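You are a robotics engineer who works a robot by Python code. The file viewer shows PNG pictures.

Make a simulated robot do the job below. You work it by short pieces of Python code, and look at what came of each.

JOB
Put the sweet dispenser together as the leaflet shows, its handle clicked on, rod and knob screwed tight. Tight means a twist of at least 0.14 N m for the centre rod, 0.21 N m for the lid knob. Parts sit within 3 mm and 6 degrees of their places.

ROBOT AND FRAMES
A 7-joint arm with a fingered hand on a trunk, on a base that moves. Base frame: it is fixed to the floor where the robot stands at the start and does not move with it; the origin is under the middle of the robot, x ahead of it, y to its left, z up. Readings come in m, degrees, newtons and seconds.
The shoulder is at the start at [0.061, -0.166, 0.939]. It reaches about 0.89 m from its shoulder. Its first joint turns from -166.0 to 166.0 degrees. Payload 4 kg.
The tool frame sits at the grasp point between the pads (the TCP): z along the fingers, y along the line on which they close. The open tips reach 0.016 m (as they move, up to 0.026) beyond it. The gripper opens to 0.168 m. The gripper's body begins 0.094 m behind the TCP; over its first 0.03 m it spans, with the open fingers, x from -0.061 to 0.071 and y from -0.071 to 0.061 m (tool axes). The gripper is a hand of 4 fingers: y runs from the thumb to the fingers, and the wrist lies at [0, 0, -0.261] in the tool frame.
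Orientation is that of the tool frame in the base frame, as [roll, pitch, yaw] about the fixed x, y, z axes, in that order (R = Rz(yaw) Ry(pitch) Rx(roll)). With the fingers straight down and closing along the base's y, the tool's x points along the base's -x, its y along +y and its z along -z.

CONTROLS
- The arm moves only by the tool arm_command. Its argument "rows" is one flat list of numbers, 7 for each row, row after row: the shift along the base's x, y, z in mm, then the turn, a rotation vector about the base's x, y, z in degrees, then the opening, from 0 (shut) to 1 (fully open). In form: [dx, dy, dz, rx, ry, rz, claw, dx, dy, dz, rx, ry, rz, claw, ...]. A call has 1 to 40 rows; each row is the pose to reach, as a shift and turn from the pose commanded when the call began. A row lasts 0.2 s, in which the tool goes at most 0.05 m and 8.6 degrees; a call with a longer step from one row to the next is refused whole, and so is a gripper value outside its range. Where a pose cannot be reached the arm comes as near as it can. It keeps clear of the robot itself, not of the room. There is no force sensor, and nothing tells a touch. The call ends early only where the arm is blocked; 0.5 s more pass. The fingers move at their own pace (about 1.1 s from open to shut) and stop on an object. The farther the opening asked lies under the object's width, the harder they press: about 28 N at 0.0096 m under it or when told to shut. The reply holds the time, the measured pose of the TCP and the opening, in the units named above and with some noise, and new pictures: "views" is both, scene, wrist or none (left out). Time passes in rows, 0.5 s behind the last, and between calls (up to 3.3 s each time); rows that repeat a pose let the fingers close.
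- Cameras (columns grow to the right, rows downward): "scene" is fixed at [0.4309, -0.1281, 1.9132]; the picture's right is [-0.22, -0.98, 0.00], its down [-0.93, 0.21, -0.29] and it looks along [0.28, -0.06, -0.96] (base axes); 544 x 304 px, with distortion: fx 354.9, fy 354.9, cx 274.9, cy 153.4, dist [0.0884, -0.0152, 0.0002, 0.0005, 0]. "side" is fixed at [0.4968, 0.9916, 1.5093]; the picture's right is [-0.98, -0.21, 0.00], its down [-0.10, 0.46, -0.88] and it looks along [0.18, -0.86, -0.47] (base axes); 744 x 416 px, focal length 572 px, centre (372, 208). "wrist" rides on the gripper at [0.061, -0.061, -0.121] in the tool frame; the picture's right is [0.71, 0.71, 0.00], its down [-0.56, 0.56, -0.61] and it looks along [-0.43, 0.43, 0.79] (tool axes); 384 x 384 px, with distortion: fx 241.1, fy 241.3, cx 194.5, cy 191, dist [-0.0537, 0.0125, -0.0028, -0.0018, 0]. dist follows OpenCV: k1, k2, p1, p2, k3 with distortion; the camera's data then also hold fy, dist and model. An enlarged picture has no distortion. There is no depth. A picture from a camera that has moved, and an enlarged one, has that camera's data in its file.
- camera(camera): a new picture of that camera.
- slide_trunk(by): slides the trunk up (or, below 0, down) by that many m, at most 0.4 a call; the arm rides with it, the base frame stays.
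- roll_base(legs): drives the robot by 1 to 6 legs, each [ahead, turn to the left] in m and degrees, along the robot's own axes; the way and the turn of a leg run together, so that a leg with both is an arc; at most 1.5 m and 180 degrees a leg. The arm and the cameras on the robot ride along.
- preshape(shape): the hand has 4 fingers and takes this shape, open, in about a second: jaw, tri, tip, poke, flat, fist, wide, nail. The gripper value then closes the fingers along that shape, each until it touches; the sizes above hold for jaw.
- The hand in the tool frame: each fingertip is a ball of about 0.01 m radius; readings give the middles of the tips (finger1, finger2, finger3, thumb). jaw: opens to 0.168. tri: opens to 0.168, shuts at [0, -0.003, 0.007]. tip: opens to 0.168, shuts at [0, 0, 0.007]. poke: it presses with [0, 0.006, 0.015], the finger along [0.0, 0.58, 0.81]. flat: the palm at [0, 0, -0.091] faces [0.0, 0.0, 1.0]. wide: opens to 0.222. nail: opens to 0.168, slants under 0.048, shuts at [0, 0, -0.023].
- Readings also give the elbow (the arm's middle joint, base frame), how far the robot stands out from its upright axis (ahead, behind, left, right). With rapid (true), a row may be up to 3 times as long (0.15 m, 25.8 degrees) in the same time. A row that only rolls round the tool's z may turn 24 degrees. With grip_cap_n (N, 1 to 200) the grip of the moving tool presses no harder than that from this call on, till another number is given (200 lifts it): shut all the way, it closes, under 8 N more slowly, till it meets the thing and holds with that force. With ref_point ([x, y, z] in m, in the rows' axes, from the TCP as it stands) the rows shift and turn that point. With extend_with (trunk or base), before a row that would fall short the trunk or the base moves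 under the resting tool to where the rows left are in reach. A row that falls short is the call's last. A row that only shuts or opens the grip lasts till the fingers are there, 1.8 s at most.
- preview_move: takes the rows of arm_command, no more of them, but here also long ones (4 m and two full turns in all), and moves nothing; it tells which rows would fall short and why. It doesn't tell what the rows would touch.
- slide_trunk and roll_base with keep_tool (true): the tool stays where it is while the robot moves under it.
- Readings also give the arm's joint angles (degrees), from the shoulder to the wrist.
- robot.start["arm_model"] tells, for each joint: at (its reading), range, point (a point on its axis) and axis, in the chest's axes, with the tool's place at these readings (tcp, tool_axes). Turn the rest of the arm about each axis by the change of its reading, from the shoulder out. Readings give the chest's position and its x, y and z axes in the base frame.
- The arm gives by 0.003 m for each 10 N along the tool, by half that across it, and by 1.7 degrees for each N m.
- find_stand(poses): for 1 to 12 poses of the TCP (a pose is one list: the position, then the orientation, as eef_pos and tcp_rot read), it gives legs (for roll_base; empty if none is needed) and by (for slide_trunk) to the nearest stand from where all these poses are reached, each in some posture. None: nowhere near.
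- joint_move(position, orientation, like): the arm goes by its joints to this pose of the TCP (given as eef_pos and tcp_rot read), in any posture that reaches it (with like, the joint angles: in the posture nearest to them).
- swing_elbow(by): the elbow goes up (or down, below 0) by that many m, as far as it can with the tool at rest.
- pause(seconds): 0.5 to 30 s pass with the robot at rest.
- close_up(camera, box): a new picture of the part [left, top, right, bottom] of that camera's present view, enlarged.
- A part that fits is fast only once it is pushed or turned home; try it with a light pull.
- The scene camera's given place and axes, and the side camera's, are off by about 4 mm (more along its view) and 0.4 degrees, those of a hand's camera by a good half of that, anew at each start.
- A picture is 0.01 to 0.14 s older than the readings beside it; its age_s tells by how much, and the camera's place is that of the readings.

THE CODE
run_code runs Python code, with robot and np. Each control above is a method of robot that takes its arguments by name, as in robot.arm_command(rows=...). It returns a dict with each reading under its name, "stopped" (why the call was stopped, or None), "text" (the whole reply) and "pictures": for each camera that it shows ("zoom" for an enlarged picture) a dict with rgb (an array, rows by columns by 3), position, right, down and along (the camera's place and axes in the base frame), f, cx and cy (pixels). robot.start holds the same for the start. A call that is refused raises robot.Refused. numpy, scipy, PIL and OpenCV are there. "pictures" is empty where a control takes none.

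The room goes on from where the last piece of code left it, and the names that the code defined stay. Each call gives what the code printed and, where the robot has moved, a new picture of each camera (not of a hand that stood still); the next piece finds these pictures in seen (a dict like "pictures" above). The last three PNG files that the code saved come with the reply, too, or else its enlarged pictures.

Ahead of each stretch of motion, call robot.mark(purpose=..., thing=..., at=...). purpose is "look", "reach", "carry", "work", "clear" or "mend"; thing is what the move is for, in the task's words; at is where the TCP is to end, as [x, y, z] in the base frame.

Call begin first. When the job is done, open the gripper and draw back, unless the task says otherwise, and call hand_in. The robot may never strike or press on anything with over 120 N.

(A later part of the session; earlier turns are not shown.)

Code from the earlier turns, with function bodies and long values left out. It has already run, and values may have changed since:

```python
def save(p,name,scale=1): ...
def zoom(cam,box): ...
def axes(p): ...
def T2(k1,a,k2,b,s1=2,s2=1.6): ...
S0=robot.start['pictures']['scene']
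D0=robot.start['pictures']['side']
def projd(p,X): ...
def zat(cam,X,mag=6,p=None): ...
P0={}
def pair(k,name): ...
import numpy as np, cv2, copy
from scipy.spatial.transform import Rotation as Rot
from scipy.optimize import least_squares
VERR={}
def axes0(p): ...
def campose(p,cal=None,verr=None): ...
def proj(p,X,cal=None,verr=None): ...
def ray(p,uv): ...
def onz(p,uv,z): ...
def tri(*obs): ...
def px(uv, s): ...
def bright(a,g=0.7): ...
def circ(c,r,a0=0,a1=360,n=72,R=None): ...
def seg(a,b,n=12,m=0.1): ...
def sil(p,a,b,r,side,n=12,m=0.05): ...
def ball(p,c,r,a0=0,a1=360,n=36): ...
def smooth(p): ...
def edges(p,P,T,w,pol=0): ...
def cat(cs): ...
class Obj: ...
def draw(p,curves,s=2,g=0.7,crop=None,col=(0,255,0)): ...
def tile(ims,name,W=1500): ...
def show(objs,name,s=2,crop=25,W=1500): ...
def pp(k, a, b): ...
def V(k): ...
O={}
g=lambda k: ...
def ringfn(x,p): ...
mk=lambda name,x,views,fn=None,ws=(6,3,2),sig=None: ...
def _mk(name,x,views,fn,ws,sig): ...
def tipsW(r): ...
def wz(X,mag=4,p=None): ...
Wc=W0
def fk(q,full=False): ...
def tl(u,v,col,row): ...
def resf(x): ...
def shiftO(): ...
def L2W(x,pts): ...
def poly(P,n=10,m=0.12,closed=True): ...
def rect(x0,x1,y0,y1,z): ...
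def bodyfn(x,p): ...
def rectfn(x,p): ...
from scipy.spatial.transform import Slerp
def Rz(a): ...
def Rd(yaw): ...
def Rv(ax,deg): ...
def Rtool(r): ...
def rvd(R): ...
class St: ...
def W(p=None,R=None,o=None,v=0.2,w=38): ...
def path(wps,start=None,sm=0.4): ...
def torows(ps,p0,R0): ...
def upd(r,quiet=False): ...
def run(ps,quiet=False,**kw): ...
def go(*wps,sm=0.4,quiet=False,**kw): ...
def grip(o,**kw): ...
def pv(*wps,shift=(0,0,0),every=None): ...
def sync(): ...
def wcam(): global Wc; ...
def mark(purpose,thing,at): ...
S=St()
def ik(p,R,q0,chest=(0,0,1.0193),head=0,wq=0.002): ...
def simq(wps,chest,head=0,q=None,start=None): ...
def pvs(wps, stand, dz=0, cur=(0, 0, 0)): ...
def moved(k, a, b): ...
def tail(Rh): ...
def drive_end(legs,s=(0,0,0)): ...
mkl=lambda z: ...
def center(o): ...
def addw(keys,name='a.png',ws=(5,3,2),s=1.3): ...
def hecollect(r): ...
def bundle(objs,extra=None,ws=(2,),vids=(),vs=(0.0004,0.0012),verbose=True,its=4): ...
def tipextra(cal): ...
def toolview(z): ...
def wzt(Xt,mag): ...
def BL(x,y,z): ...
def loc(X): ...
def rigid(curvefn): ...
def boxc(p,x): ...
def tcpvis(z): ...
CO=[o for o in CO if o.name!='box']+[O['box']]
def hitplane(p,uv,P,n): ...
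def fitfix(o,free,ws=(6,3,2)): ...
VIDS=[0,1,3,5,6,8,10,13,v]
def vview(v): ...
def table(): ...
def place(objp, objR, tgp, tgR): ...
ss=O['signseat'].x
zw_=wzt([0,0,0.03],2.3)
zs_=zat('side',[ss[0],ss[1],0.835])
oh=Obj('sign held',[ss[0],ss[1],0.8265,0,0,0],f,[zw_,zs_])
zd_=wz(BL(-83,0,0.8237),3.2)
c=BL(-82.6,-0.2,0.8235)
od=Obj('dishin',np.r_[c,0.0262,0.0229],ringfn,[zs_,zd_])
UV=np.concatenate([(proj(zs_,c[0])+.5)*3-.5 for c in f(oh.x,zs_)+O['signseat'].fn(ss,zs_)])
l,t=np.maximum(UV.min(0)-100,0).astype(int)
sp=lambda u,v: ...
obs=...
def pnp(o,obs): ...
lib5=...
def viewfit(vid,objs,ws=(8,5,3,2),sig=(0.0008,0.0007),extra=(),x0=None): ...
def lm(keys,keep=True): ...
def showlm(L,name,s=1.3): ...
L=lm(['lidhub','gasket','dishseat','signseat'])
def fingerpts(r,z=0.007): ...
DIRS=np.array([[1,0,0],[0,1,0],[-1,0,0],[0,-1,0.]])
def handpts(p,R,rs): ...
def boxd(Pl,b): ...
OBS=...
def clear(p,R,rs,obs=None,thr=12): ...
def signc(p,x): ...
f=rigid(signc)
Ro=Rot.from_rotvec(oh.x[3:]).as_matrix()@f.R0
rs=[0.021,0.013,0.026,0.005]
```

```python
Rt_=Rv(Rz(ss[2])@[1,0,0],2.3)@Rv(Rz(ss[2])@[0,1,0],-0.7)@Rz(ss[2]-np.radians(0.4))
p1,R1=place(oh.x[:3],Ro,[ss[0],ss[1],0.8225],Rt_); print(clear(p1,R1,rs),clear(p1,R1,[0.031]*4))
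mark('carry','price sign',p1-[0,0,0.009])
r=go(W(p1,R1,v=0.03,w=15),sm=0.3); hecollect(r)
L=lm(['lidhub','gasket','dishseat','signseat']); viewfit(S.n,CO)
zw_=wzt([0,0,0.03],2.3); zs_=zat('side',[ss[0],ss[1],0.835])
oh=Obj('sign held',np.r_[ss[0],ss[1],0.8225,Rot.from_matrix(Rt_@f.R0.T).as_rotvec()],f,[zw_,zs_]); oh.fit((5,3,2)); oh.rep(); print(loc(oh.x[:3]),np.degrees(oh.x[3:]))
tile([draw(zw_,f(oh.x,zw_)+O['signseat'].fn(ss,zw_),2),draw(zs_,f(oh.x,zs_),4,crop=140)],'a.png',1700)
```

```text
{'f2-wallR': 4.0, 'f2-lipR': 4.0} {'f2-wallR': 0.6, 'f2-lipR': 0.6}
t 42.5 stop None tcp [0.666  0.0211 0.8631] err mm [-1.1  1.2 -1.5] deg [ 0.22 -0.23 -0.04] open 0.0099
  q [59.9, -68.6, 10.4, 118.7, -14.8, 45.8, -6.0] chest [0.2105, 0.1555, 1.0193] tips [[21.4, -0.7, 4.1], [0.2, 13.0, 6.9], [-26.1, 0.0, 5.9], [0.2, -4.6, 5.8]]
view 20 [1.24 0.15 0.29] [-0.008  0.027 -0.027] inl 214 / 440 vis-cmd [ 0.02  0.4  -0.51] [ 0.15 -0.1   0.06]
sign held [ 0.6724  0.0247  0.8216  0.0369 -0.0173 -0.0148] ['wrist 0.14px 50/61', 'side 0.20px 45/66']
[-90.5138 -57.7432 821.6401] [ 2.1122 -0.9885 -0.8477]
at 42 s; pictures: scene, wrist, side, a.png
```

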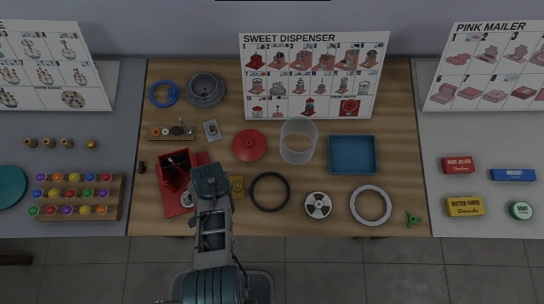

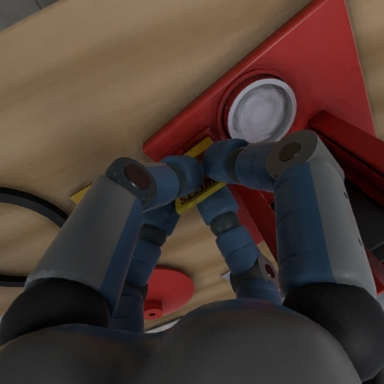

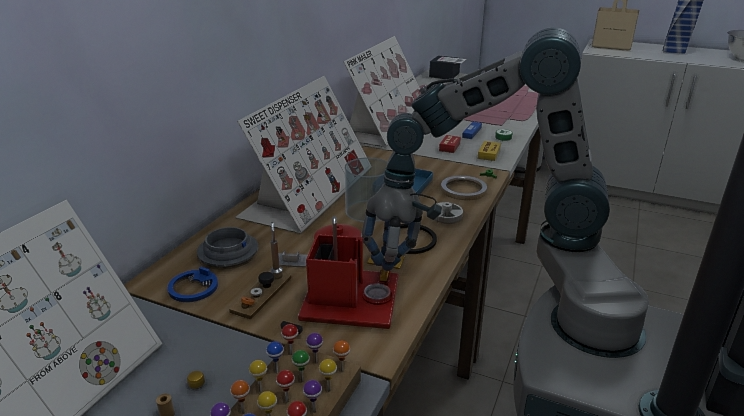

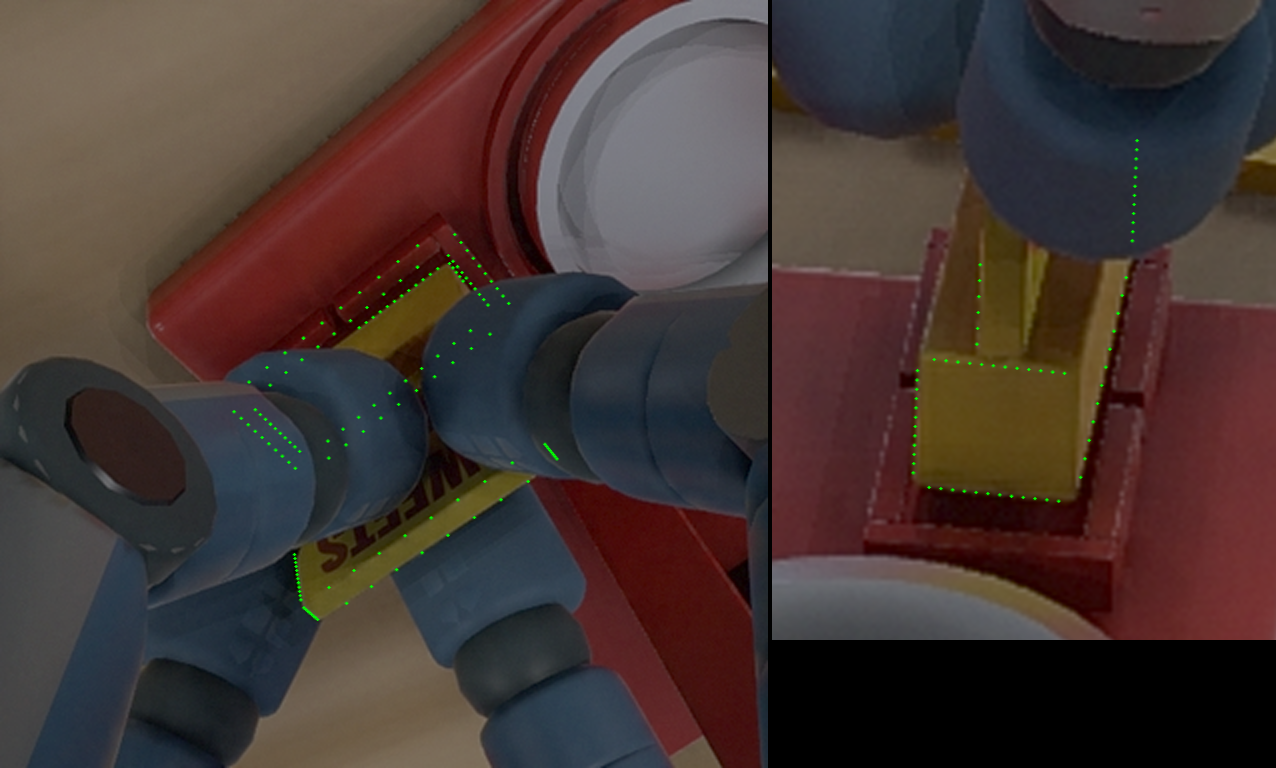

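```python
Ro=Rot.from_rotvec(oh.x[3:]).as_matrix()@f.R0
Rt_=Rv(Rz(ss[2])@[1,0,0],2.1)@Rv(Rz(ss[2])@[0,1,0],-0.7)@Rz(ss[2]-np.radians(0.4))
p1,R1=place(oh.x[:3],Ro,[ss[0],ss[1],0.8205],Rt_)
r=go(W(p1,R1,v=0.01,w=5),W(p1-[0,0,0.0068],v=0.015),sm=0.2); hecollect(r)
L=lm(['lidhub','gasket','dishseat','signseat'],keep=False); viewfit(S.n,CO,extra=L)
zw_=wzt([0,0,0.03],2.3); zs_=zat('side',[ss[0],ss[1],0.835])
tile([draw(zw_,[],2),draw(zs_,f(np.r_[ss[0],ss[1],0.8137,oh.x[3:]],zs_),4,crop=140)],'a.png',1700)
```

```text
t 44.0 stop None tcp [0.6682 0.0217 0.8551] err mm [ 0.4  2.3 -1.6] deg [ 0.25 -0.05 -0.09] open 0.0108
  q [59.5, -68.1, 11.9, 118.5, -14.7, 45.1, -6.7] chest [0.2104, 0.1555, 1.0194] tips [[21.4, -0.7, 4.1], [0.2, 13.0, 6.9], [-26.1, 0.0, 5.9], [0.5, -6.7, 6.3]]
view 21 [0.08 1.12 0.52] [-0.01   0.002 -0.001] inl 188 / 440 vis-cmd [ 0.7   0.8  -0.64] [ 0.23 -0.1   0.09]
at 44 s; pictures: scene, wrist, side, a.png
```

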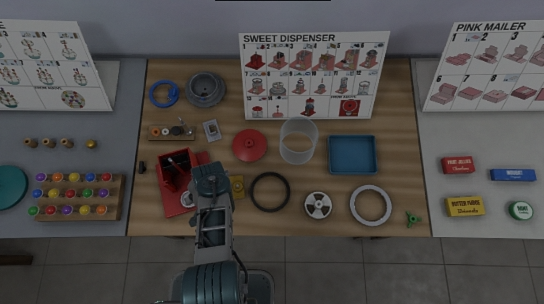

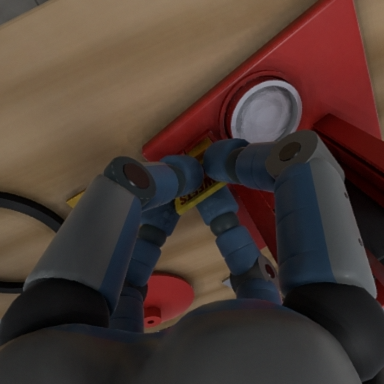

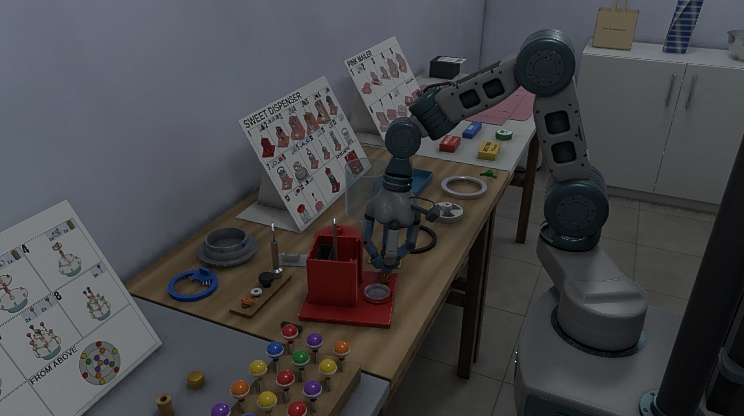

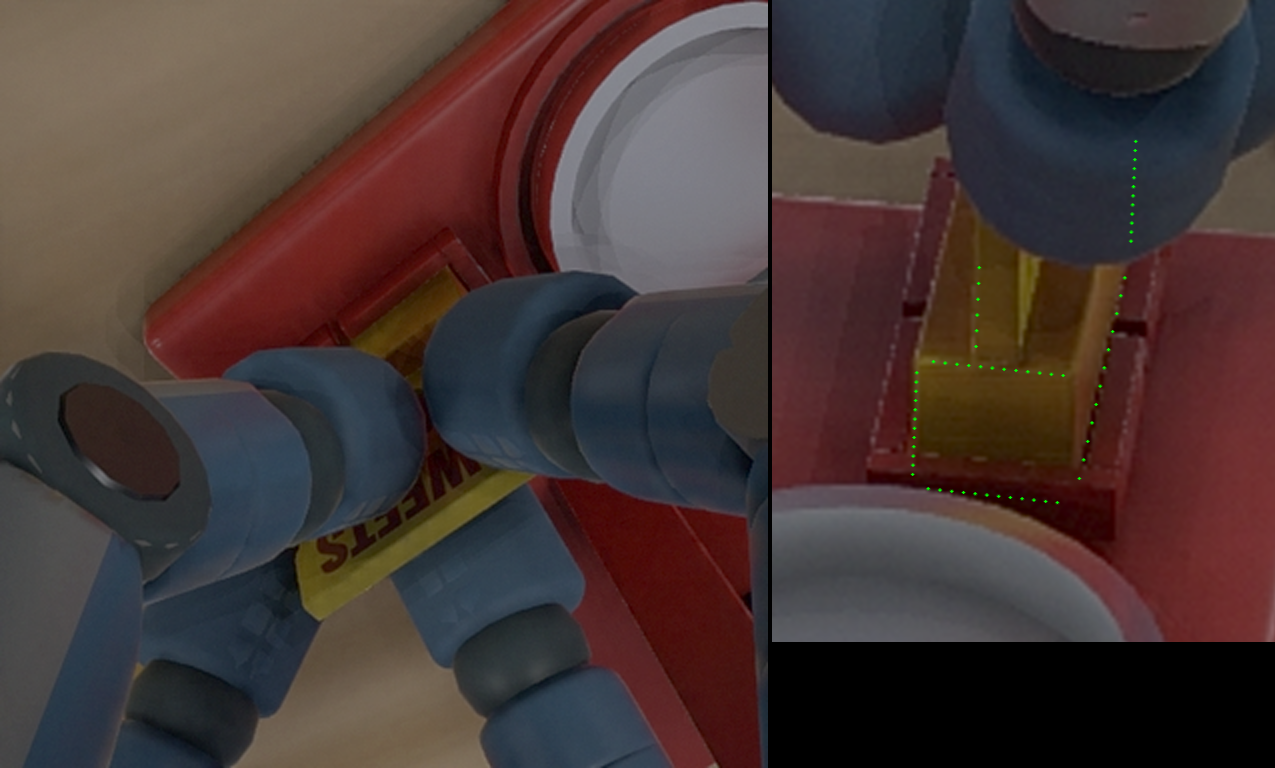

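```python
mark('clear','price sign',S.p-S.R[:,2]*0.04)
r=go(W(None,None,0.030),W(S.p+[0,-0.0007,0],None,0.047),W(S.p-S.R[:,2]*0.04+[0,-0.002,0],v=0.1),sm=0.2); hecollect(r)
g_=O['gold'].x
c=L2W(g_,[0,-0.0047,0.811]); mk('boss',list(c)+[0.0138],O['gold'].views[:4],ws=(4,3,2)); print(Rz(g_[2]).T@(O['boss'].x[:3]-[g_[0],g_[1],g_[3]]))
c=np.r_[O['boss'].x[:2],0.8235]; mk('pin',list(c)+[0.0027],O['gold'].views[:4],ws=(4,3,2)); print(Rz(g_[2]).T@(O['pin'].x[:3]-[g_[0],g_[1],g_[3]]))
def chutefn(x,p):
    c=O['chute'].x; w,v0,v1,h,t=x
    return poly(L2W(c,[[w,v1,c[3]+h],[w,v0,c[3]+h],[-w,v0,c[3]+h],[-w,v1,c[3]+h],[-w+t,v1,c[3]+h],[-w+t,v0-t,c[3]+h],[w-t,v0-t,c[3]+h],[w-t,v1,c[3]+h]]),8)
mk('spout',[0.0168,0.0097,-0.0105,0.0172,0.0025],O['chute'].views+[P0['chute']['side']],chutefn,ws=(3,2,2))
show([O['boss'],O['pin'],O['spout']],'a.png',2.5)
zs_=zat('side',[ss[0],ss[1],0.835]); tile([draw(zs_,f(np.r_[ss[0],ss[1],0.813,0,0,0],zs_)[:12]+poly(L2W(ss,rect(-.002,.002,-.02,.02,0.8606))),3,crop=100)],'b.png')
```

```text
t 46.5 stop None tcp [0.6634 0.0101 0.8955] err mm [-1.5 -0.5 -0.5] deg [ 0.25 -0.05 -0.09] open 0.0484
  q [59.7, -66.0, 7.3, 115.6, -17.4, 52.7, -5.5] chest [0.2104, 0.1555, 1.0193] tips [[32.5, -0.2, 6.0], [-0.7, 33.3, 7.2], [-33.9, 0.2, 8.1], [0.2, -32.7, 6.1]]
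boss [ 0.6853 -0.0685  0.8105  0.0148] ['scene 0.18px 52/60', 'side 0.26px 54/60', 'wrist 0.34px 50/60', 'wrist 0.68px 33/60']
[ 0.0001 -0.0051  0.0079]
pin [ 0.6852 -0.0684  0.8231  0.003 ] ['scene 0.11px 60/60', 'side 0.09px 60/60', 'wrist 0.11px 57/60', 'wrist 0.08px 59/60']
[ 0.     -0.005   0.0204]
spout [ 0.017   0.0099 -0.0111  0.0171  0.0029] ['scene 0.14px 64/64', 'wrist 0.21px 63/64', 'wrist 0.10px 62/64', 'side 0.36px 64/64']
at 46 s; pictures: scene, wrist, side, a.png, b.png
```

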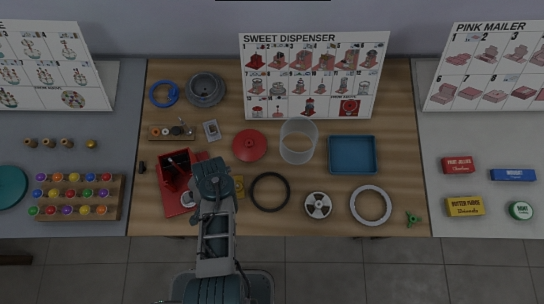

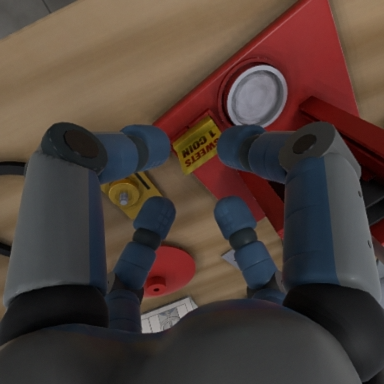

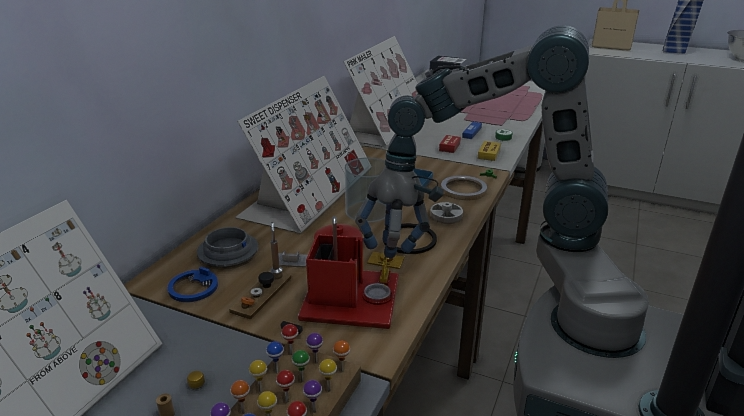

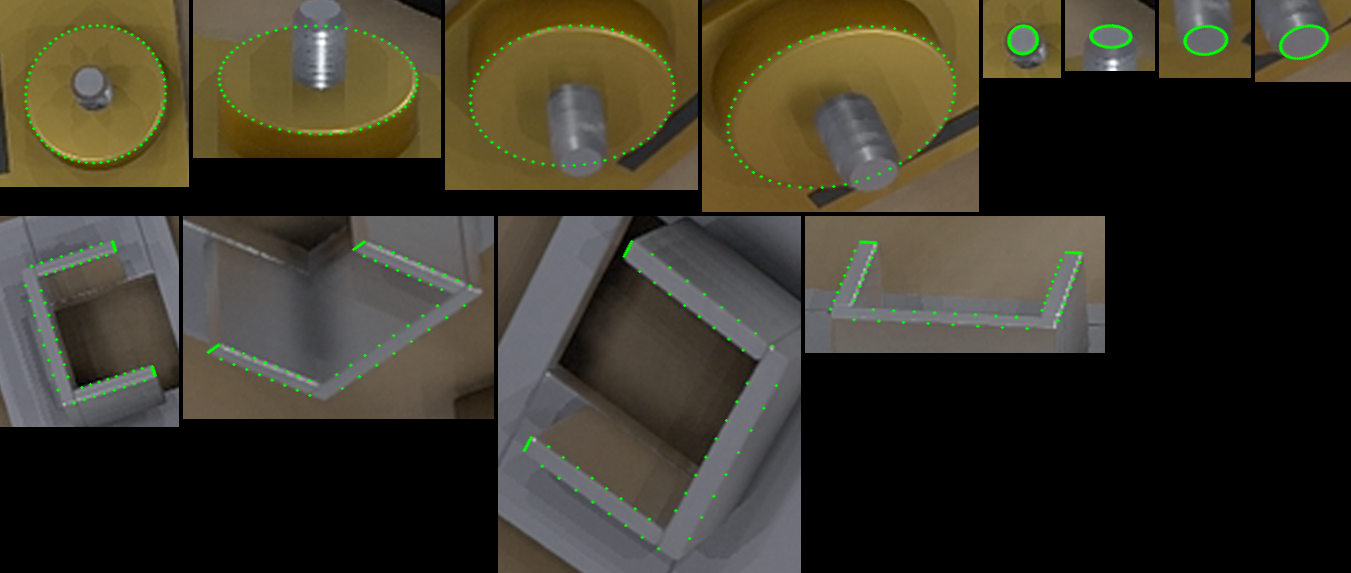

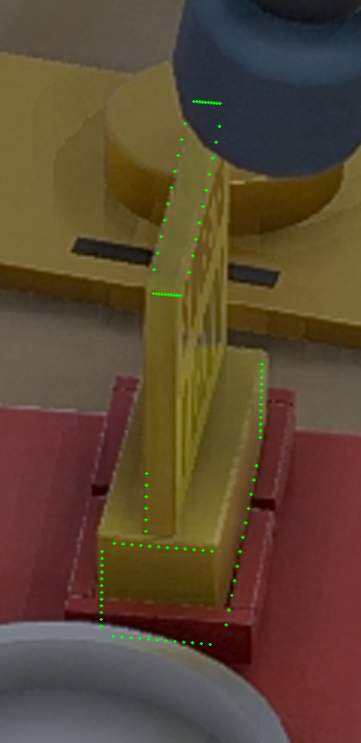

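```python
zl=P0['chute']['scene']; print('leaflet corner',tri(*pp('chute',(943,176),(611,683))), tri((S0,(238.5,33.5)),(D0,(238.5,121))), tri((S0,(390,31.5)),(D0,(325,77))))
ch=O['chute'].x
# plate frame: columns n (front), w, u (up when fitted)
def PF(n,u): n=np.asarray(n,float);u=np.asarray(u,float); return np.stack([-n,np.cross(u,-n),u],1)   # x back, y left, z up when fitted
Rch=PF([0,0,1],Rz(ch[2])@[0,-1,0]); Rfit=Rz(O['body'].x[2])
wax=Rz(ch[2])@[1,0,0]
tilt=10
Rg1=Rv(wax,tilt)@Rd(np.degrees(ch[2])); Rg2=Rv(wax,tilt)@Rd(np.degrees(ch[2])+90); print(Rg1[:,2])
ballc=L2W(ch,[0,-0.002,ch[3]+0.0132])
cur=(0.2104,0.1555,-13.4)
for nm,Rg in (('1',Rg1),('2',Rg2)):
    pg=ballc-Rg[:,2]*0.007; Rin=Rfit@Rch.T@Rg
    for back,dz in ((0,0),(0.06,0),(0.11,0),(0.11,0.04),(0.14,0.04),(0.14,0)):
        A2=(cur[0]-back*np.cos(np.radians(13.4)),cur[1]+back*np.sin(np.radians(13.4)),cur[2])
        pre=[W([0.76,-0.06,0.99],Rd(-40 if nm=='1' else -170)),W(pg-Rg[:,2]*0.06,Rg),W(pg,Rg),W([0.86,-0.04,0.97],Rg)]
        pre=[moved(k,cur,A2) for k in pre]
        for k in pre: k['p']=k['p']+[0,0,dz]
        a=pre[-1]; b=W(BL(-75,0,0.975),Rin); sl=Slerp([0,1],Rot.from_matrix([a['R'],b['R']]))
        mid=[W(a['p']*(1-t)+b['p']*t,sl(t).as_matrix()) for t in (.25,.5,.75,1)]
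        print(nm,back,dz,pvs(pre+mid+[W(BL(-62,0,0.95)),W(BL(-62,0,0.885)),W(BL(-100,0,0.90))],A2,dz,cur))
```

```text
leaflet corner (array([ 0.9077, -0.1353,  0.8033]), array([0.0685, 0.0685])) (array([ 1.0523, -0.1662,  1.0633]), array([0.3159, 0.3159])) (array([ 0.9669, -0.5792,  1.0599]), array([1.7904, 1.7904]))
[-0.0208  0.1724 -0.9848]
1 0 0 would fall short: row 2, 4, 8, 9, 10, 11 (row 2: the arm can't take that pose from this posture; short by 0.015 m and 4.0 degrees; another posture of 
1 0.06 0 would fall short: row 2, 4, 11 (row 2: the arm can't take that pose from this posture; short by 0.015 m and 4.0 degrees; another posture of the arm re
1 0.11 0 would fall short: row 2, 4 (row 2: the arm can't take that pose from this posture; short by 0.015 m and 4.0 degrees; another posture of the arm reache
1 0.11 0.04 would fall short: row 2, 4 (row 2: the arm can't take that pose from this posture; short by 0.015 m and 4.0 degrees; another posture of the arm reache
1 0.14 0.04 would fall short: row 2, 4 (row 2: the arm can't take that pose from this posture; short by 0.015 m and 4.0 degrees; another posture of the arm reache
1 0.14 0 would fall short: row 2, 4 (row 2: the arm can't take that pose from this posture; short by 0.015 m and 4.0 degrees; another posture of the arm reache
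2 0 0 would fall short: row 6, 7, 8, 9, 10, 11 (row 6: joint 2, 4 at its end (1 is at the shoulder); short by 0.021 m and 12.0 degrees; another posture of t
2 0.06 0 would fall short: row 6, 7, 8, 9, 10, 11 (row 6: joint 2, 4 at its end (1 is at the shoulder); short by 0.011 m and 9.0 degrees; another posture of th
2 0.11 0 would fall short: row 6, 7, 8, 9, 10, 11 (row 6: joint 2, 4 at its end (1 is at the shoulder); short by 0.005 m and 4.0 degrees; another posture of th
2 0.11 0.04 would fall short: row 6, 7, 8, 9, 10, 11 (row 6: joint 2, 4 at its end (1 is at the shoulder); short by 0.006 m and 5.0 degrees; another posture of th
2 0.14 0.04 would fall short: row 7, 8, 9, 10, 11 (row 7: joint 2, 4 at its end (1 is at the shoulder); short by 0.029 m and 36.0 degrees; another posture of the 
2 0.14 0 would fall short: row 7, 8, 9, 10, 11 (row 7: joint 2, 4 at its end (1 is at the shoulder); short by 0.026 m and 35.0 degrees; another posture of the
at 46 s; pictures: scene, wrist, side
```

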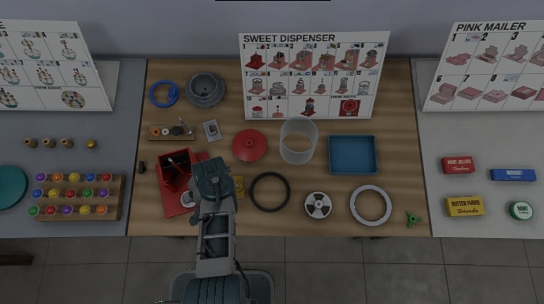

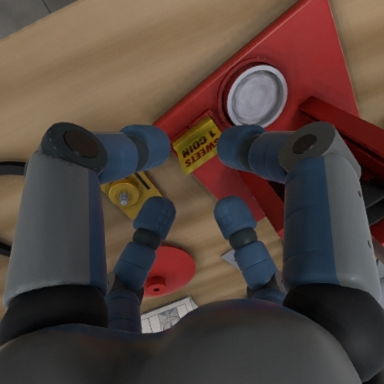

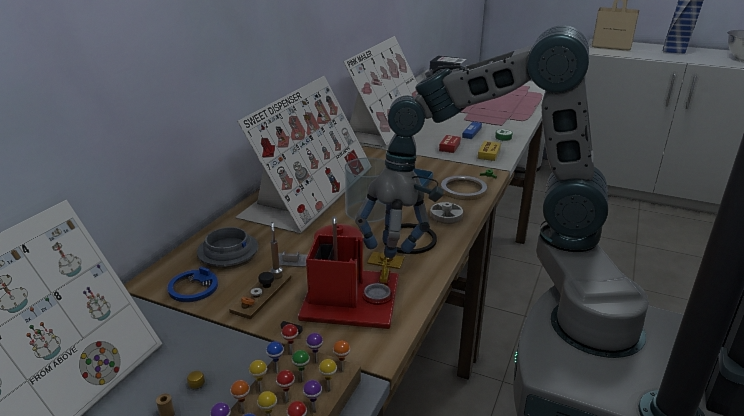

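```python
Rg=Rg1; pg=ballc-Rg[:,2]*0.007; Rin=Rfit@Rch.T@Rg; print(Rin.round(2))
for dz in (0.04,0.06,0.08):
    for back in (0,0.06,0.10,0.13):
        A2=(cur[0]-back*np.cos(np.radians(13.4)),cur[1]+back*np.sin(np.radians(13.4)),cur[2])
        pre=[W([0.70,-0.05,0.955],Rd(-55)),W([0.80,-0.05,0.93],Rd(-20)),W(pg-Rg[:,2]*0.05,Rg),W(pg,Rg),W(pg+[-0.01,-0.01,0.05],Rg),W([0.84,-0.05,0.93],Rg)]
        pre=[moved(k,cur,A2) for k in pre]
        a=pre[-1]; b=W(BL(-75,0,0.975),Rin); sl=Slerp([0,1],Rot.from_matrix([a['R'],b['R']]))
        mid=[W(a['p']*(1-t)+b['p']*t,sl(t).as_matrix()) for t in (.25,.5,.75,1)]
        print(back,dz,pvs(pre+mid+[W(BL(-62,0,0.95)),W(BL(-62,0,0.885)),W(BL(-100,0,0.90))],A2,dz,cur))
```

```text
[[ 0.07 -0.17  0.98]
 [-1.   -0.01  0.07]
 [-0.   -0.98 -0.17]]
0 0.04 would fall short: row 10, 11, 12, 13 (row 10: joint 2, 4 at its end (1 is at the shoulder); short by 0.031 m and 19.0 degrees; another posture of the 
0.06 0.04 would fall short: row 13 (row 13: joint 2, 5 at its end (1 is at the shoulder); short by 0.022 m and 0.0 degrees; another posture of the arm reaches t
0.1 0.04 every row is in reach
0.13 0.04 every row is in reach
0 0.06 would fall short: row 10, 11, 12, 13 (row 10: joint 2, 4 at its end (1 is at the shoulder); short by 0.032 m and 20.0 degrees; another posture of the 
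0.06 0.06 would fall short: row 13 (row 13: joint 2, 5 at its end (1 is at the shoulder); short by 0.028 m and 0.0 degrees; another posture of the arm reaches t
0.1 0.06 every row is in reach
0.13 0.06 every row is in reach
0 0.08 would fall short: row 10, 11, 12, 13 (row 10: joint 2, 4 at its end (1 is at the shoulder); short by 0.033 m and 20.0 degrees; the last pose is in rea
0.06 0.08 would fall short: row 13 (row 13: joint 2, 5 at its end (1 is at the shoulder); short by 0.032 m and 0.0 degrees; another posture of the arm reaches t
0.1 0.08 every row is in reach
0.13 0.08 every row is in reach
at 46 s; pictures: scene, wrist, side
```

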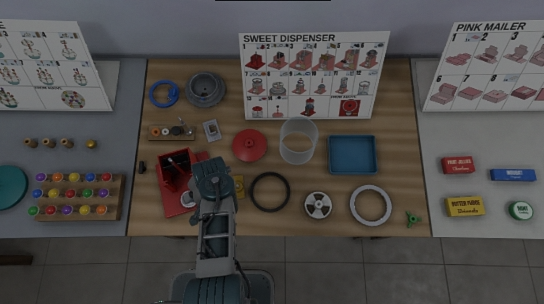

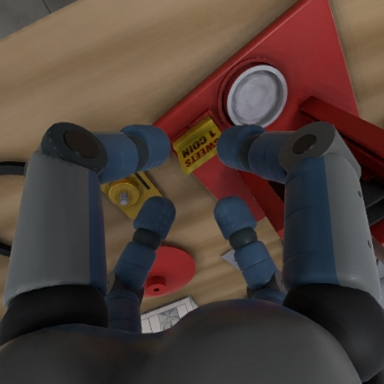

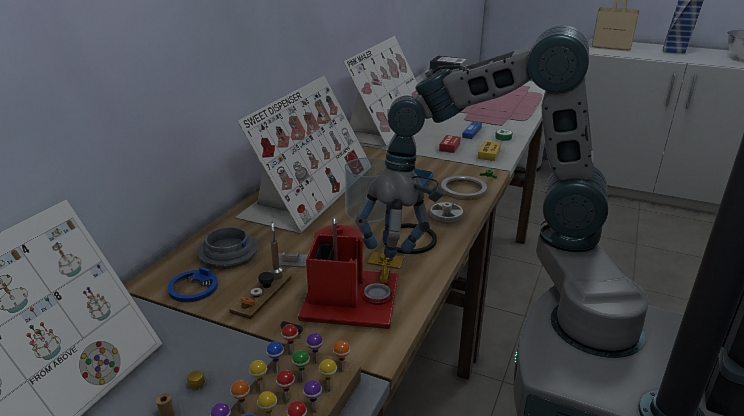

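```python
OBS['sign']=[-92.3,-88,-78.5,-38,813,861]
CYL={'crod':(0.8972,0.0575,0.008,0.939),'crodfoot':(0.8972,0.0575,0.014,0.835),'glass':(0.7755,-0.282,0.059,0.924),'knob':(0.906,0.098,0.018,0.84),'lid':(0.8145,-0.130,0.014,0.833),'hopper':(1.044,-0.02,0.068,0.842)}
LEAF=(np.array([0.9077,-0.1353,0.8033]),np.array([1.0523,-0.1662,1.0633]),np.array([0.9669,-0.5792,1.0599]))
def clearall(p,R,rs,thr=12,skip=()):
    res={}
    e1=LEAF[1]-LEAF[0];l1=np.linalg.norm(e1);e1/=l1;e2=LEAF[2]-LEAF[1];l2=np.linalg.norm(e2);e2/=l2;E=np.stack([e1,e2,np.cross(e1,e2)],1)
    Rb=Rz(O['body'].x[2]);b0=np.array([O['body'].x[0],O['body'].x[1],0])
    for n,(P,rad) in zip(['f1','f2','f3','th','palm','cam'],handpts(p,R,rs)):
        Pl=(P-b0)@Rb*1000; D={k:boxd(Pl,b) for k,b in OBS.items()}
        for k,(cx,cy,r_,zt) in CYL.items(): D[k]=1000*np.hypot(np.maximum(np.hypot(P[:,0]-cx,P[:,1]-cy)-r_,0),np.maximum(P[:,2]-zt,0))
        D['leaflet']=1000*boxd((P-LEAF[0])@E,[0,l1,0,l2,-.003,.003])
        for k,d in D.items():
            d=(d-rad*1000).min()
            if d<thr and k not in skip: res[n+'-'+k]=round(float(d),1)
    return res
def chk(wps,thr=10,skip=(),start=None,rs=None):
    out={}
    ps=path(wps,start=start); prev=start or (S.p,S.R,S.o)
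    for i,(p,R,o) in enumerate(ps):
        for t in (0.5,1):
            pp_=prev[0]*(1-t)+p*t; RR=Slerp([0,1],Rot.from_matrix([prev[1],R]))(t).as_matrix()
            for k,d in clearall(pp_,RR,rs or [o/2+0.009]*4,thr,skip).items():
                if k not in out or d<out[k][0]: out[k]=(d,i+1)
        prev=(p,R,o)
    print('clearance',out,'rows',len(ps))
mark('reach','chute plate',pg)
r=robot.slide_trunk(by=0.05); S.p=S.p+[0,0,0.05]; upd(r); hecollect(r); print(tcpvis(Wc)[0]-S.p)
wps=[W([0.70,-0.05,0.95],Rd(-58)),W([0.80,-0.05,0.92],Rd(-22)),W(pg-Rg[:,2]*0.04,Rg,0.046,v=0.15)]
chk(wps+[W(pg)]); print(pv(*wps,W(pg)))
```

```text
t 47.7 stop None tcp [0.6642 0.0113 0.9436] err mm [-0.7  0.7 -2.4] deg [ 0.25 -0.05 -0.09] open 0.0484
  q [59.9, -66.3, 7.4, 115.4, -17.4, 52.7, -5.4] chest [0.2117, 0.1555, 1.0687] tips [[32.5, -0.2, 6.0], [-0.7, 33.3, 7.2], [-33.9, 0.2, 8.1], [0.2, -32.7, 6.1]]
[-0.     -0.0003  0.0002]
clearance {'f2-crod': (6.2, 15), 'th-table': (1.5, 15), 'f1-table': (7.0, 15), 'f3-table': (7.0, 15)} rows 15
every row is in reach
at 48 s; pictures: scene, wrist, side
```

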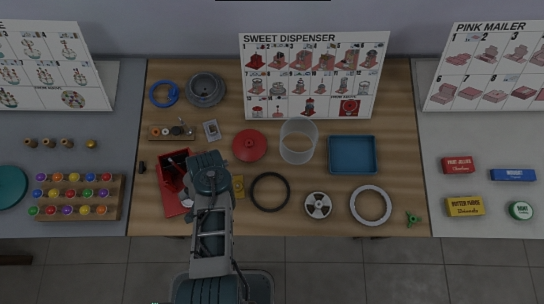

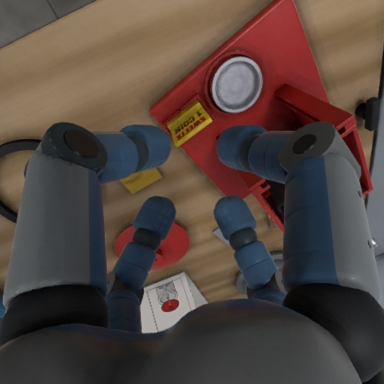

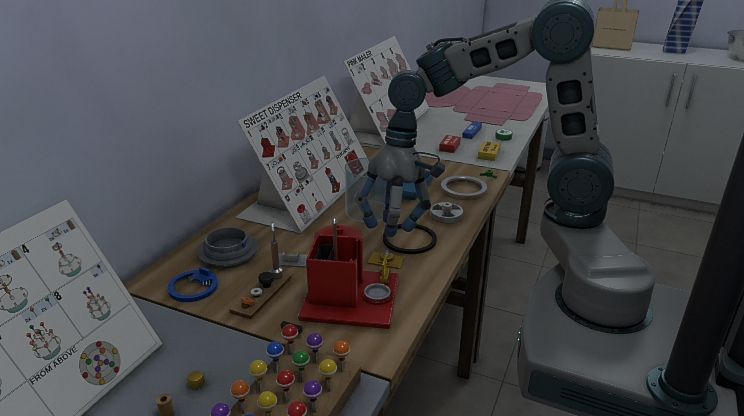

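```python
r=go(*wps); hecollect(r)
L=lm(['chute','spout','wwash','gold']); CO.append(O['spout']); viewfit(S.n,CO,ws=(12,6,3,2)); showlm(L,'a.png'); VIDS+= [19,20,S.n]
```

```text
t 50.9 stop None tcp [ 0.8945 -0.0273  0.8611] err mm [ 0.1  1.2 -0.9] deg [ 0.01 -0.1   0.01] open 0.0463
  q [27.3, -24.2, 58.0, 51.7, -31.1, 71.7, -83.8] chest [0.212, 0.1554, 1.0687] tips [[31.6, 0.1, 6.0], [-0.7, 33.3, 7.2], [-32.2, -0.1, 7.5], [0.3, -32.8, 7.0]]
view 24 [-0.86 -0.07  0.84] [ 0.007 -0.017  0.002] inl 71 / 264 vis-cmd [ 1.   -1.54 -0.11] [ 0.24 -0.25  0.04]
at 51 s; pictures: scene, wrist, side, a.png
```

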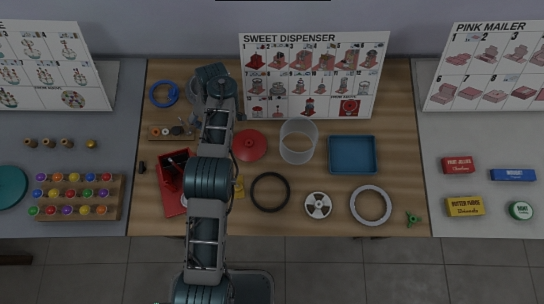

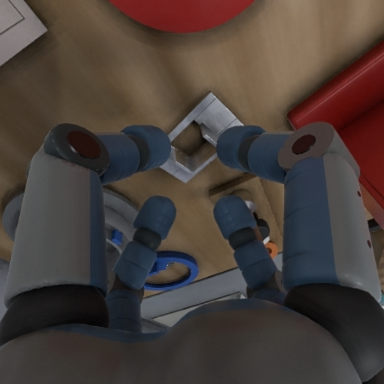

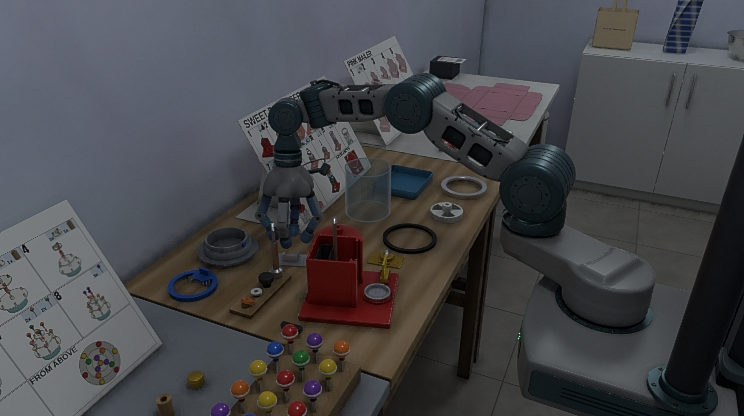

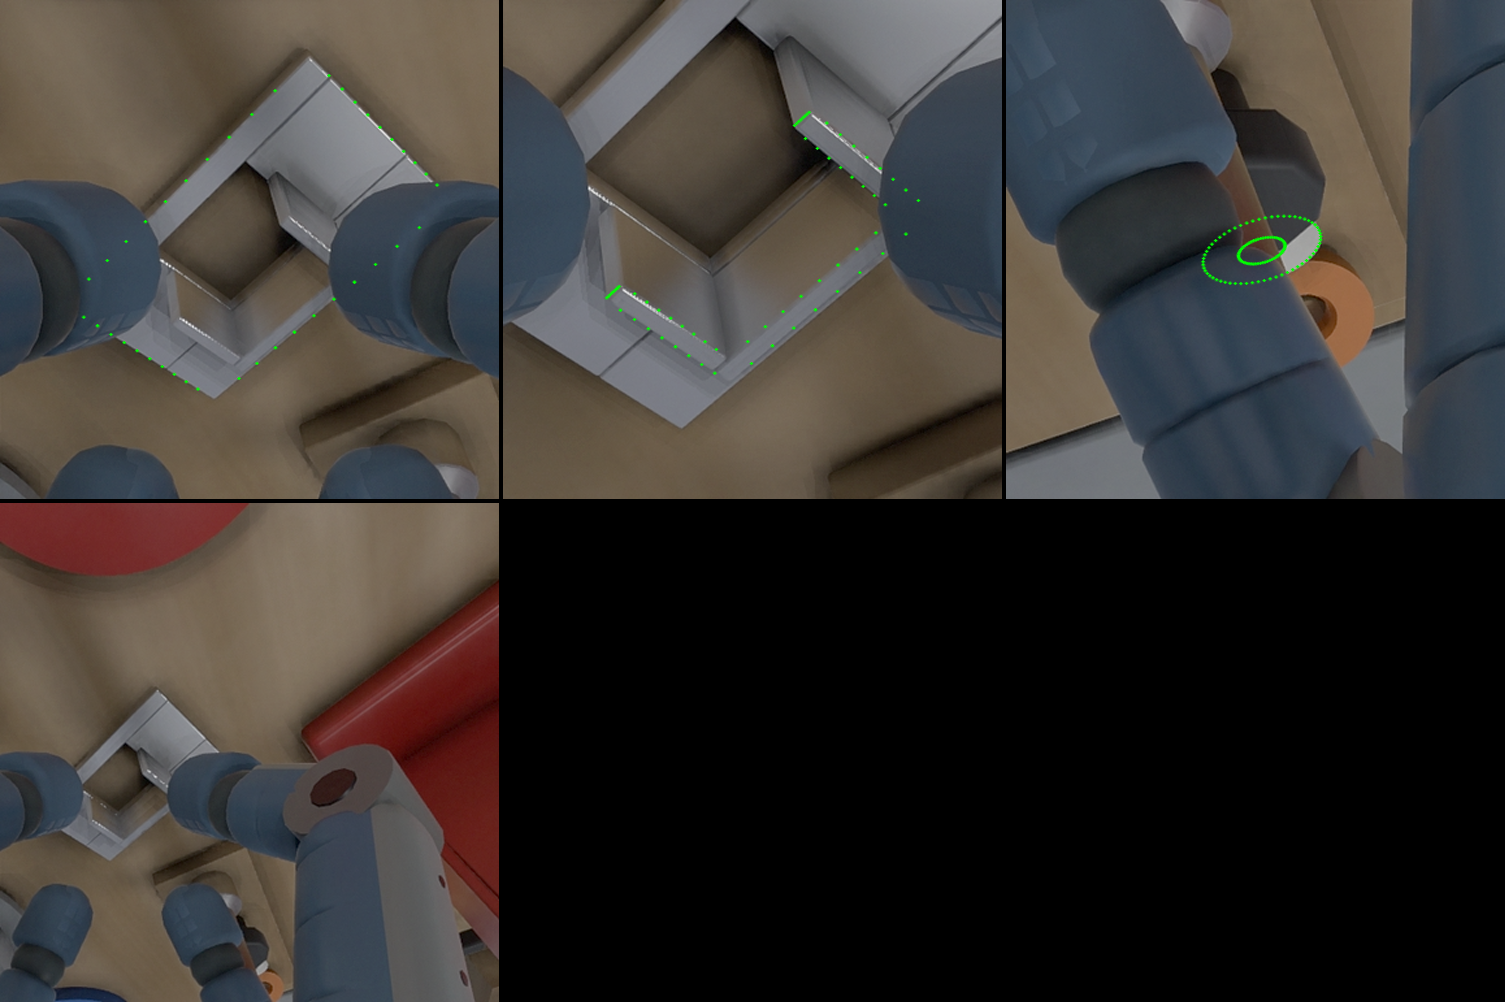

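```python
O['gold'].views.pop(); O['wwash'].views.pop()
pgc=pg+[-0.0009,0.0012,0.0002]
mark('reach','chute plate',pgc)
r=go(W(pgc,Rg,0.043,v=0.07))
r=grip(0.0275,grip_cap_n=18); hecollect(r)
zg3=wzt([0,0,0.018],2.0)
tile([draw(zg3,O['chute'].fn(O['chute'].x,zg3)+O['spout'].fn(O['spout'].x,zg3),2.2)],'a.png')
```

```text
t 52.1 stop None tcp [ 0.8929 -0.0196  0.8239] err mm [0.2 0.8 1.1] deg [ 0.02 -0.2   0.01] open 0.0432
  q [31.8, -31.7, 61.9, 52.3, -25.3, 67.2, -87.0] chest [0.2117, 0.1557, 1.0686] tips [[30.5, 0.3, 6.9], [0.2, 31.6, 6.6], [-31.6, -0.9, 6.7], [0.1, -30.9, 7.2]]
t 53.0 stop None tcp [ 0.8924 -0.0203  0.8236] err mm [-0.3  0.1  0.8] deg [ 0.22 -0.17 -0.09] open 0.0336
  q [31.9, -31.7, 61.9, 52.3, -25.2, 67.2, -87.1] chest [0.2117, 0.1554, 1.0686] tips [[23.5, -0.1, 6.2], [0.1, 20.2, 4.5], [-23.7, 0.2, 5.3], [0.3, -22.7, 4.4]]
at 53 s; pictures: scene, wrist, side, a.png
```

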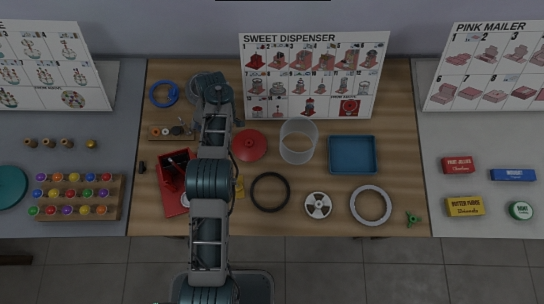

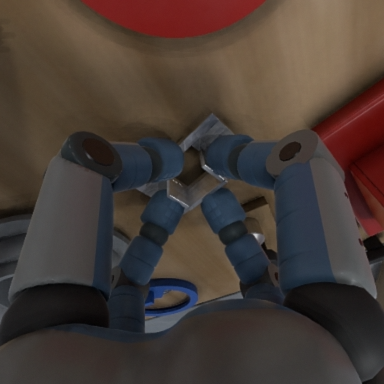

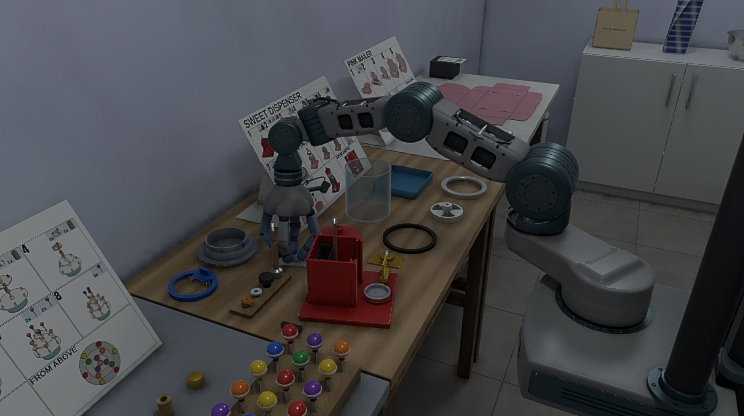

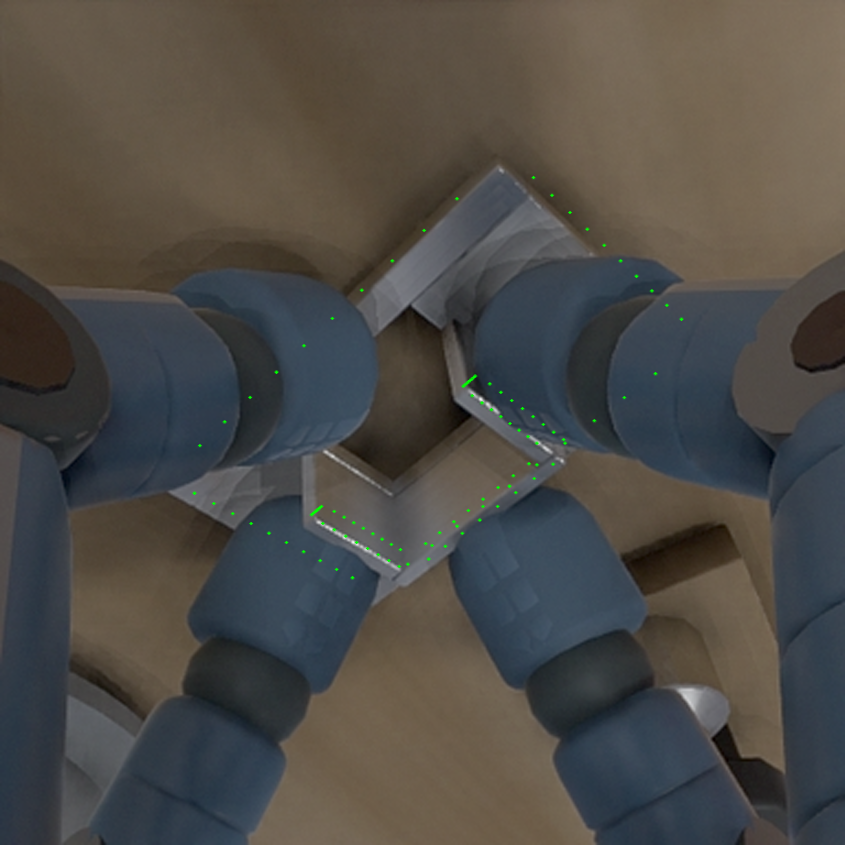

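```python
mark('carry','chute plate',BL(-62,0,0.95))
wps=[W(S.p+[-0.003,-0.008,0.045],v=0.08),W([0.845,-0.055,0.94],v=0.15)]
chk(wps,rs=[0.023]*4); print(pv(*wps))
r=go(*wps); hecollect(r)
def platec(p,x):
    # fitted frame: x back, y left, z up; origin in the middle of the front face
    a,b=0.037,0.023; h=-0.0171; t=0.0029; w=0.017; z0=-0.0099; z1=0.0111
    cs=poly(np.array([[0,a,b],[0,-a,b],[0,-a,-b],[0,a,-b]]),12)
    cs+=poly(np.array([[h,w,z1],[h,w,z0],[h,-w,z0],[h,-w,z1],[h,-w+t,z1],[h,-w+t,z0+t],[h,w-t,z0+t],[h,w-t,z1]]),6)
    cs+=[seg([0,w-t,0.0165],[0,-w+t,0.0165],8),seg([0.0034,w-t,z0+t],[0.0034,-w+t,z0+t],8),seg([0,-w+t,z1],[h,-w+t,z1],6),seg([0,w-t,z1],[h,w-t,z1],6)]
    return cs
zg3=wzt([0,0,0.018],2.0); tv=toolview(zg3)
f=rigid(platec); f.R0=Rg.T@Rch
oc=Obj('chute in hand',np.r_[Rg.T@(np.r_[ch[:2],ch[3]]-pg),0,0,0],f,[tv]); print(oc.x); oc.fit((8,5,3,2)); oc.rep(); print(np.degrees(oc.x[3:])); show([oc],'a.png',2.5,crop=60)
```

```text
clearance {'f1-table': (9.1, 1), 'f3-table': (9.1, 1), 'th-table': (5.1, 1)} rows 8
every row is in reach
t 55.1 stop None tcp [ 0.8447 -0.055   0.9396] err mm [-0.3  0.  -0.4] deg [ 0.22 -0.17 -0.09] open 0.0323
  q [32.3, -24.9, 44.2, 61.0, -40.6, 76.0, -78.2] chest [0.2119, 0.1554, 1.0686] tips [[23.5, -0.1, 6.2], [-0.8, 17.8, 3.8], [-22.5, 0.0, 5.3], [0.1, -12.5, 0.3]]
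[-0.     -0.0003  0.0203  0.      0.      0.    ]
chute in hand [-0.0004  0.0006  0.0193 -0.0778  0.0008 -0.0002] ['wrist 0.29px 63/124']
[-4.4581  0.0467 -0.013 ]
at 55 s; pictures: scene, wrist, side, a.png
```

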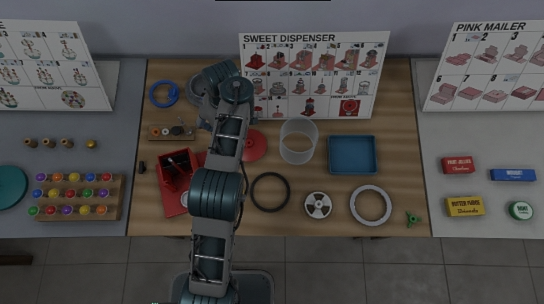

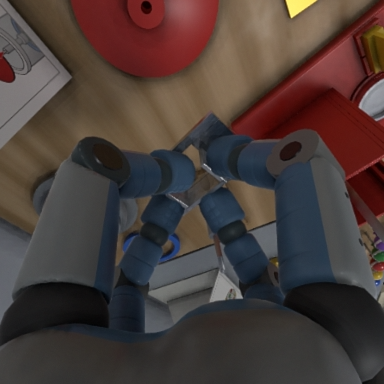

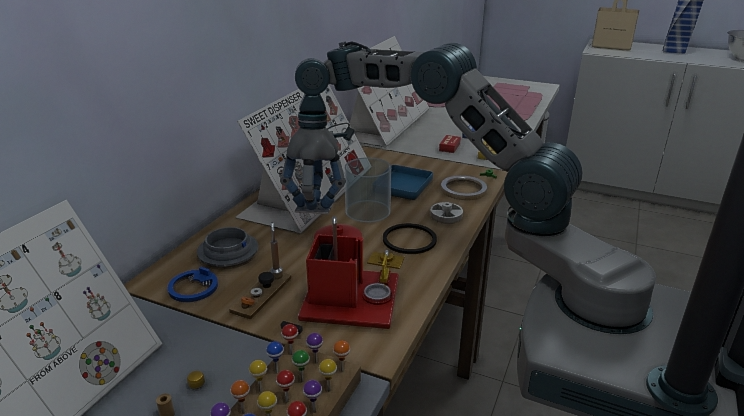

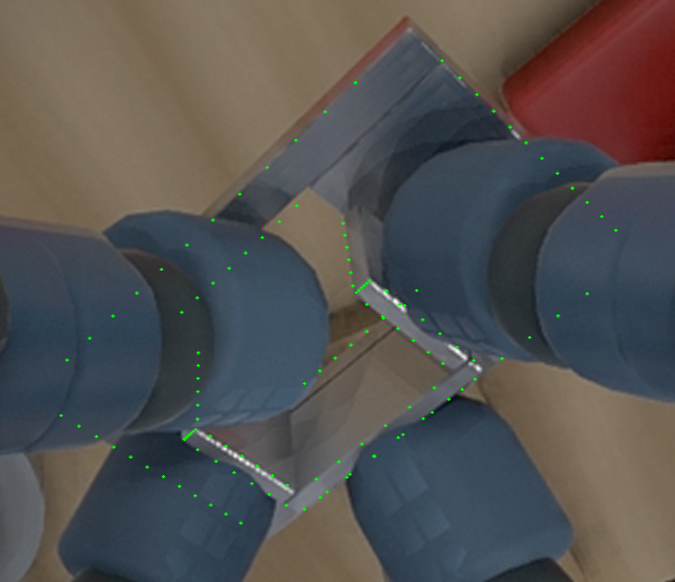

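```python
r=robot.roll_base(legs=[[-0.115,0]]); 
oldchest=np.array(S.r['chest position']); oldR=np.array(S.r['chest axes']).T
def rebase(r,old):
    R0=np.array(old['chest axes']).T; R1=np.array(r['chest axes']).T
    a=np.arctan2(R1[1,0],R1[0,0])-np.arctan2(R0[1,0],R0[0,0])
    S.p=np.array(r['chest position'])+Rz(a)@(S.p-old['chest position']); S.R=Rz(a)@S.R
rebase(r,S.r); upd(r); hecollect(r)
p,R=tcpvis(Wc); print((p-S.p)*1000,rvd(R@S.R.T), r['robot x, y, heading'])
zg3=wzt([0,0,0.018],2.0); oc.views=[toolview(zg3)]; oc.fit((6,3,2)); oc.rep(); print(np.degrees(oc.x[3:])); show([oc],'a.png',2.5,crop=60)
def inhand(o): return o.x[:3],Rot.from_rotvec(o.x[3:6]).as_matrix()@o.fn.R0
def toolfor(o,tp,tR):
    hp,hR=inhand(o); R=tR@hR.T; return np.asarray(tp)-R@hp,R
ph,Rh=toolfor(oc,BL(-42.6,0,0.917+0.023+0.010),Rfit); print(ph,Rh[:,2])
```

```text
t 60.4 stop None tcp [ 0.733  -0.0266  0.9399] err mm [-0.2  1.7 -0.3] deg [ 0.22 -0.17 -0.1 ] open 0.0317
  q [32.0, -24.6, 44.2, 61.0, -40.8, 76.1, -78.0] chest [0.1001, 0.182, 1.0688] tips [[23.5, -0.1, 6.2], [-0.8, 17.8, 3.8], [-22.5, 0.0, 5.3], [0.2, -13.3, 1.2]]
[ 0.5196 -0.2629  0.1793] [ 0.0699 -0.119  -0.099 ] [0.0984, 0.1824, -13.1]
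chute in hand [ 0.0001  0.      0.0185 -0.0815  0.0107 -0.002 ] ['wrist 0.26px 62/124']
[-4.6723  0.6136 -0.1124]
[0.6975 0.0844 0.9518] [ 0.992   0.0851 -0.0928]
at 60 s; pictures: scene, wrist, side, a.png
```

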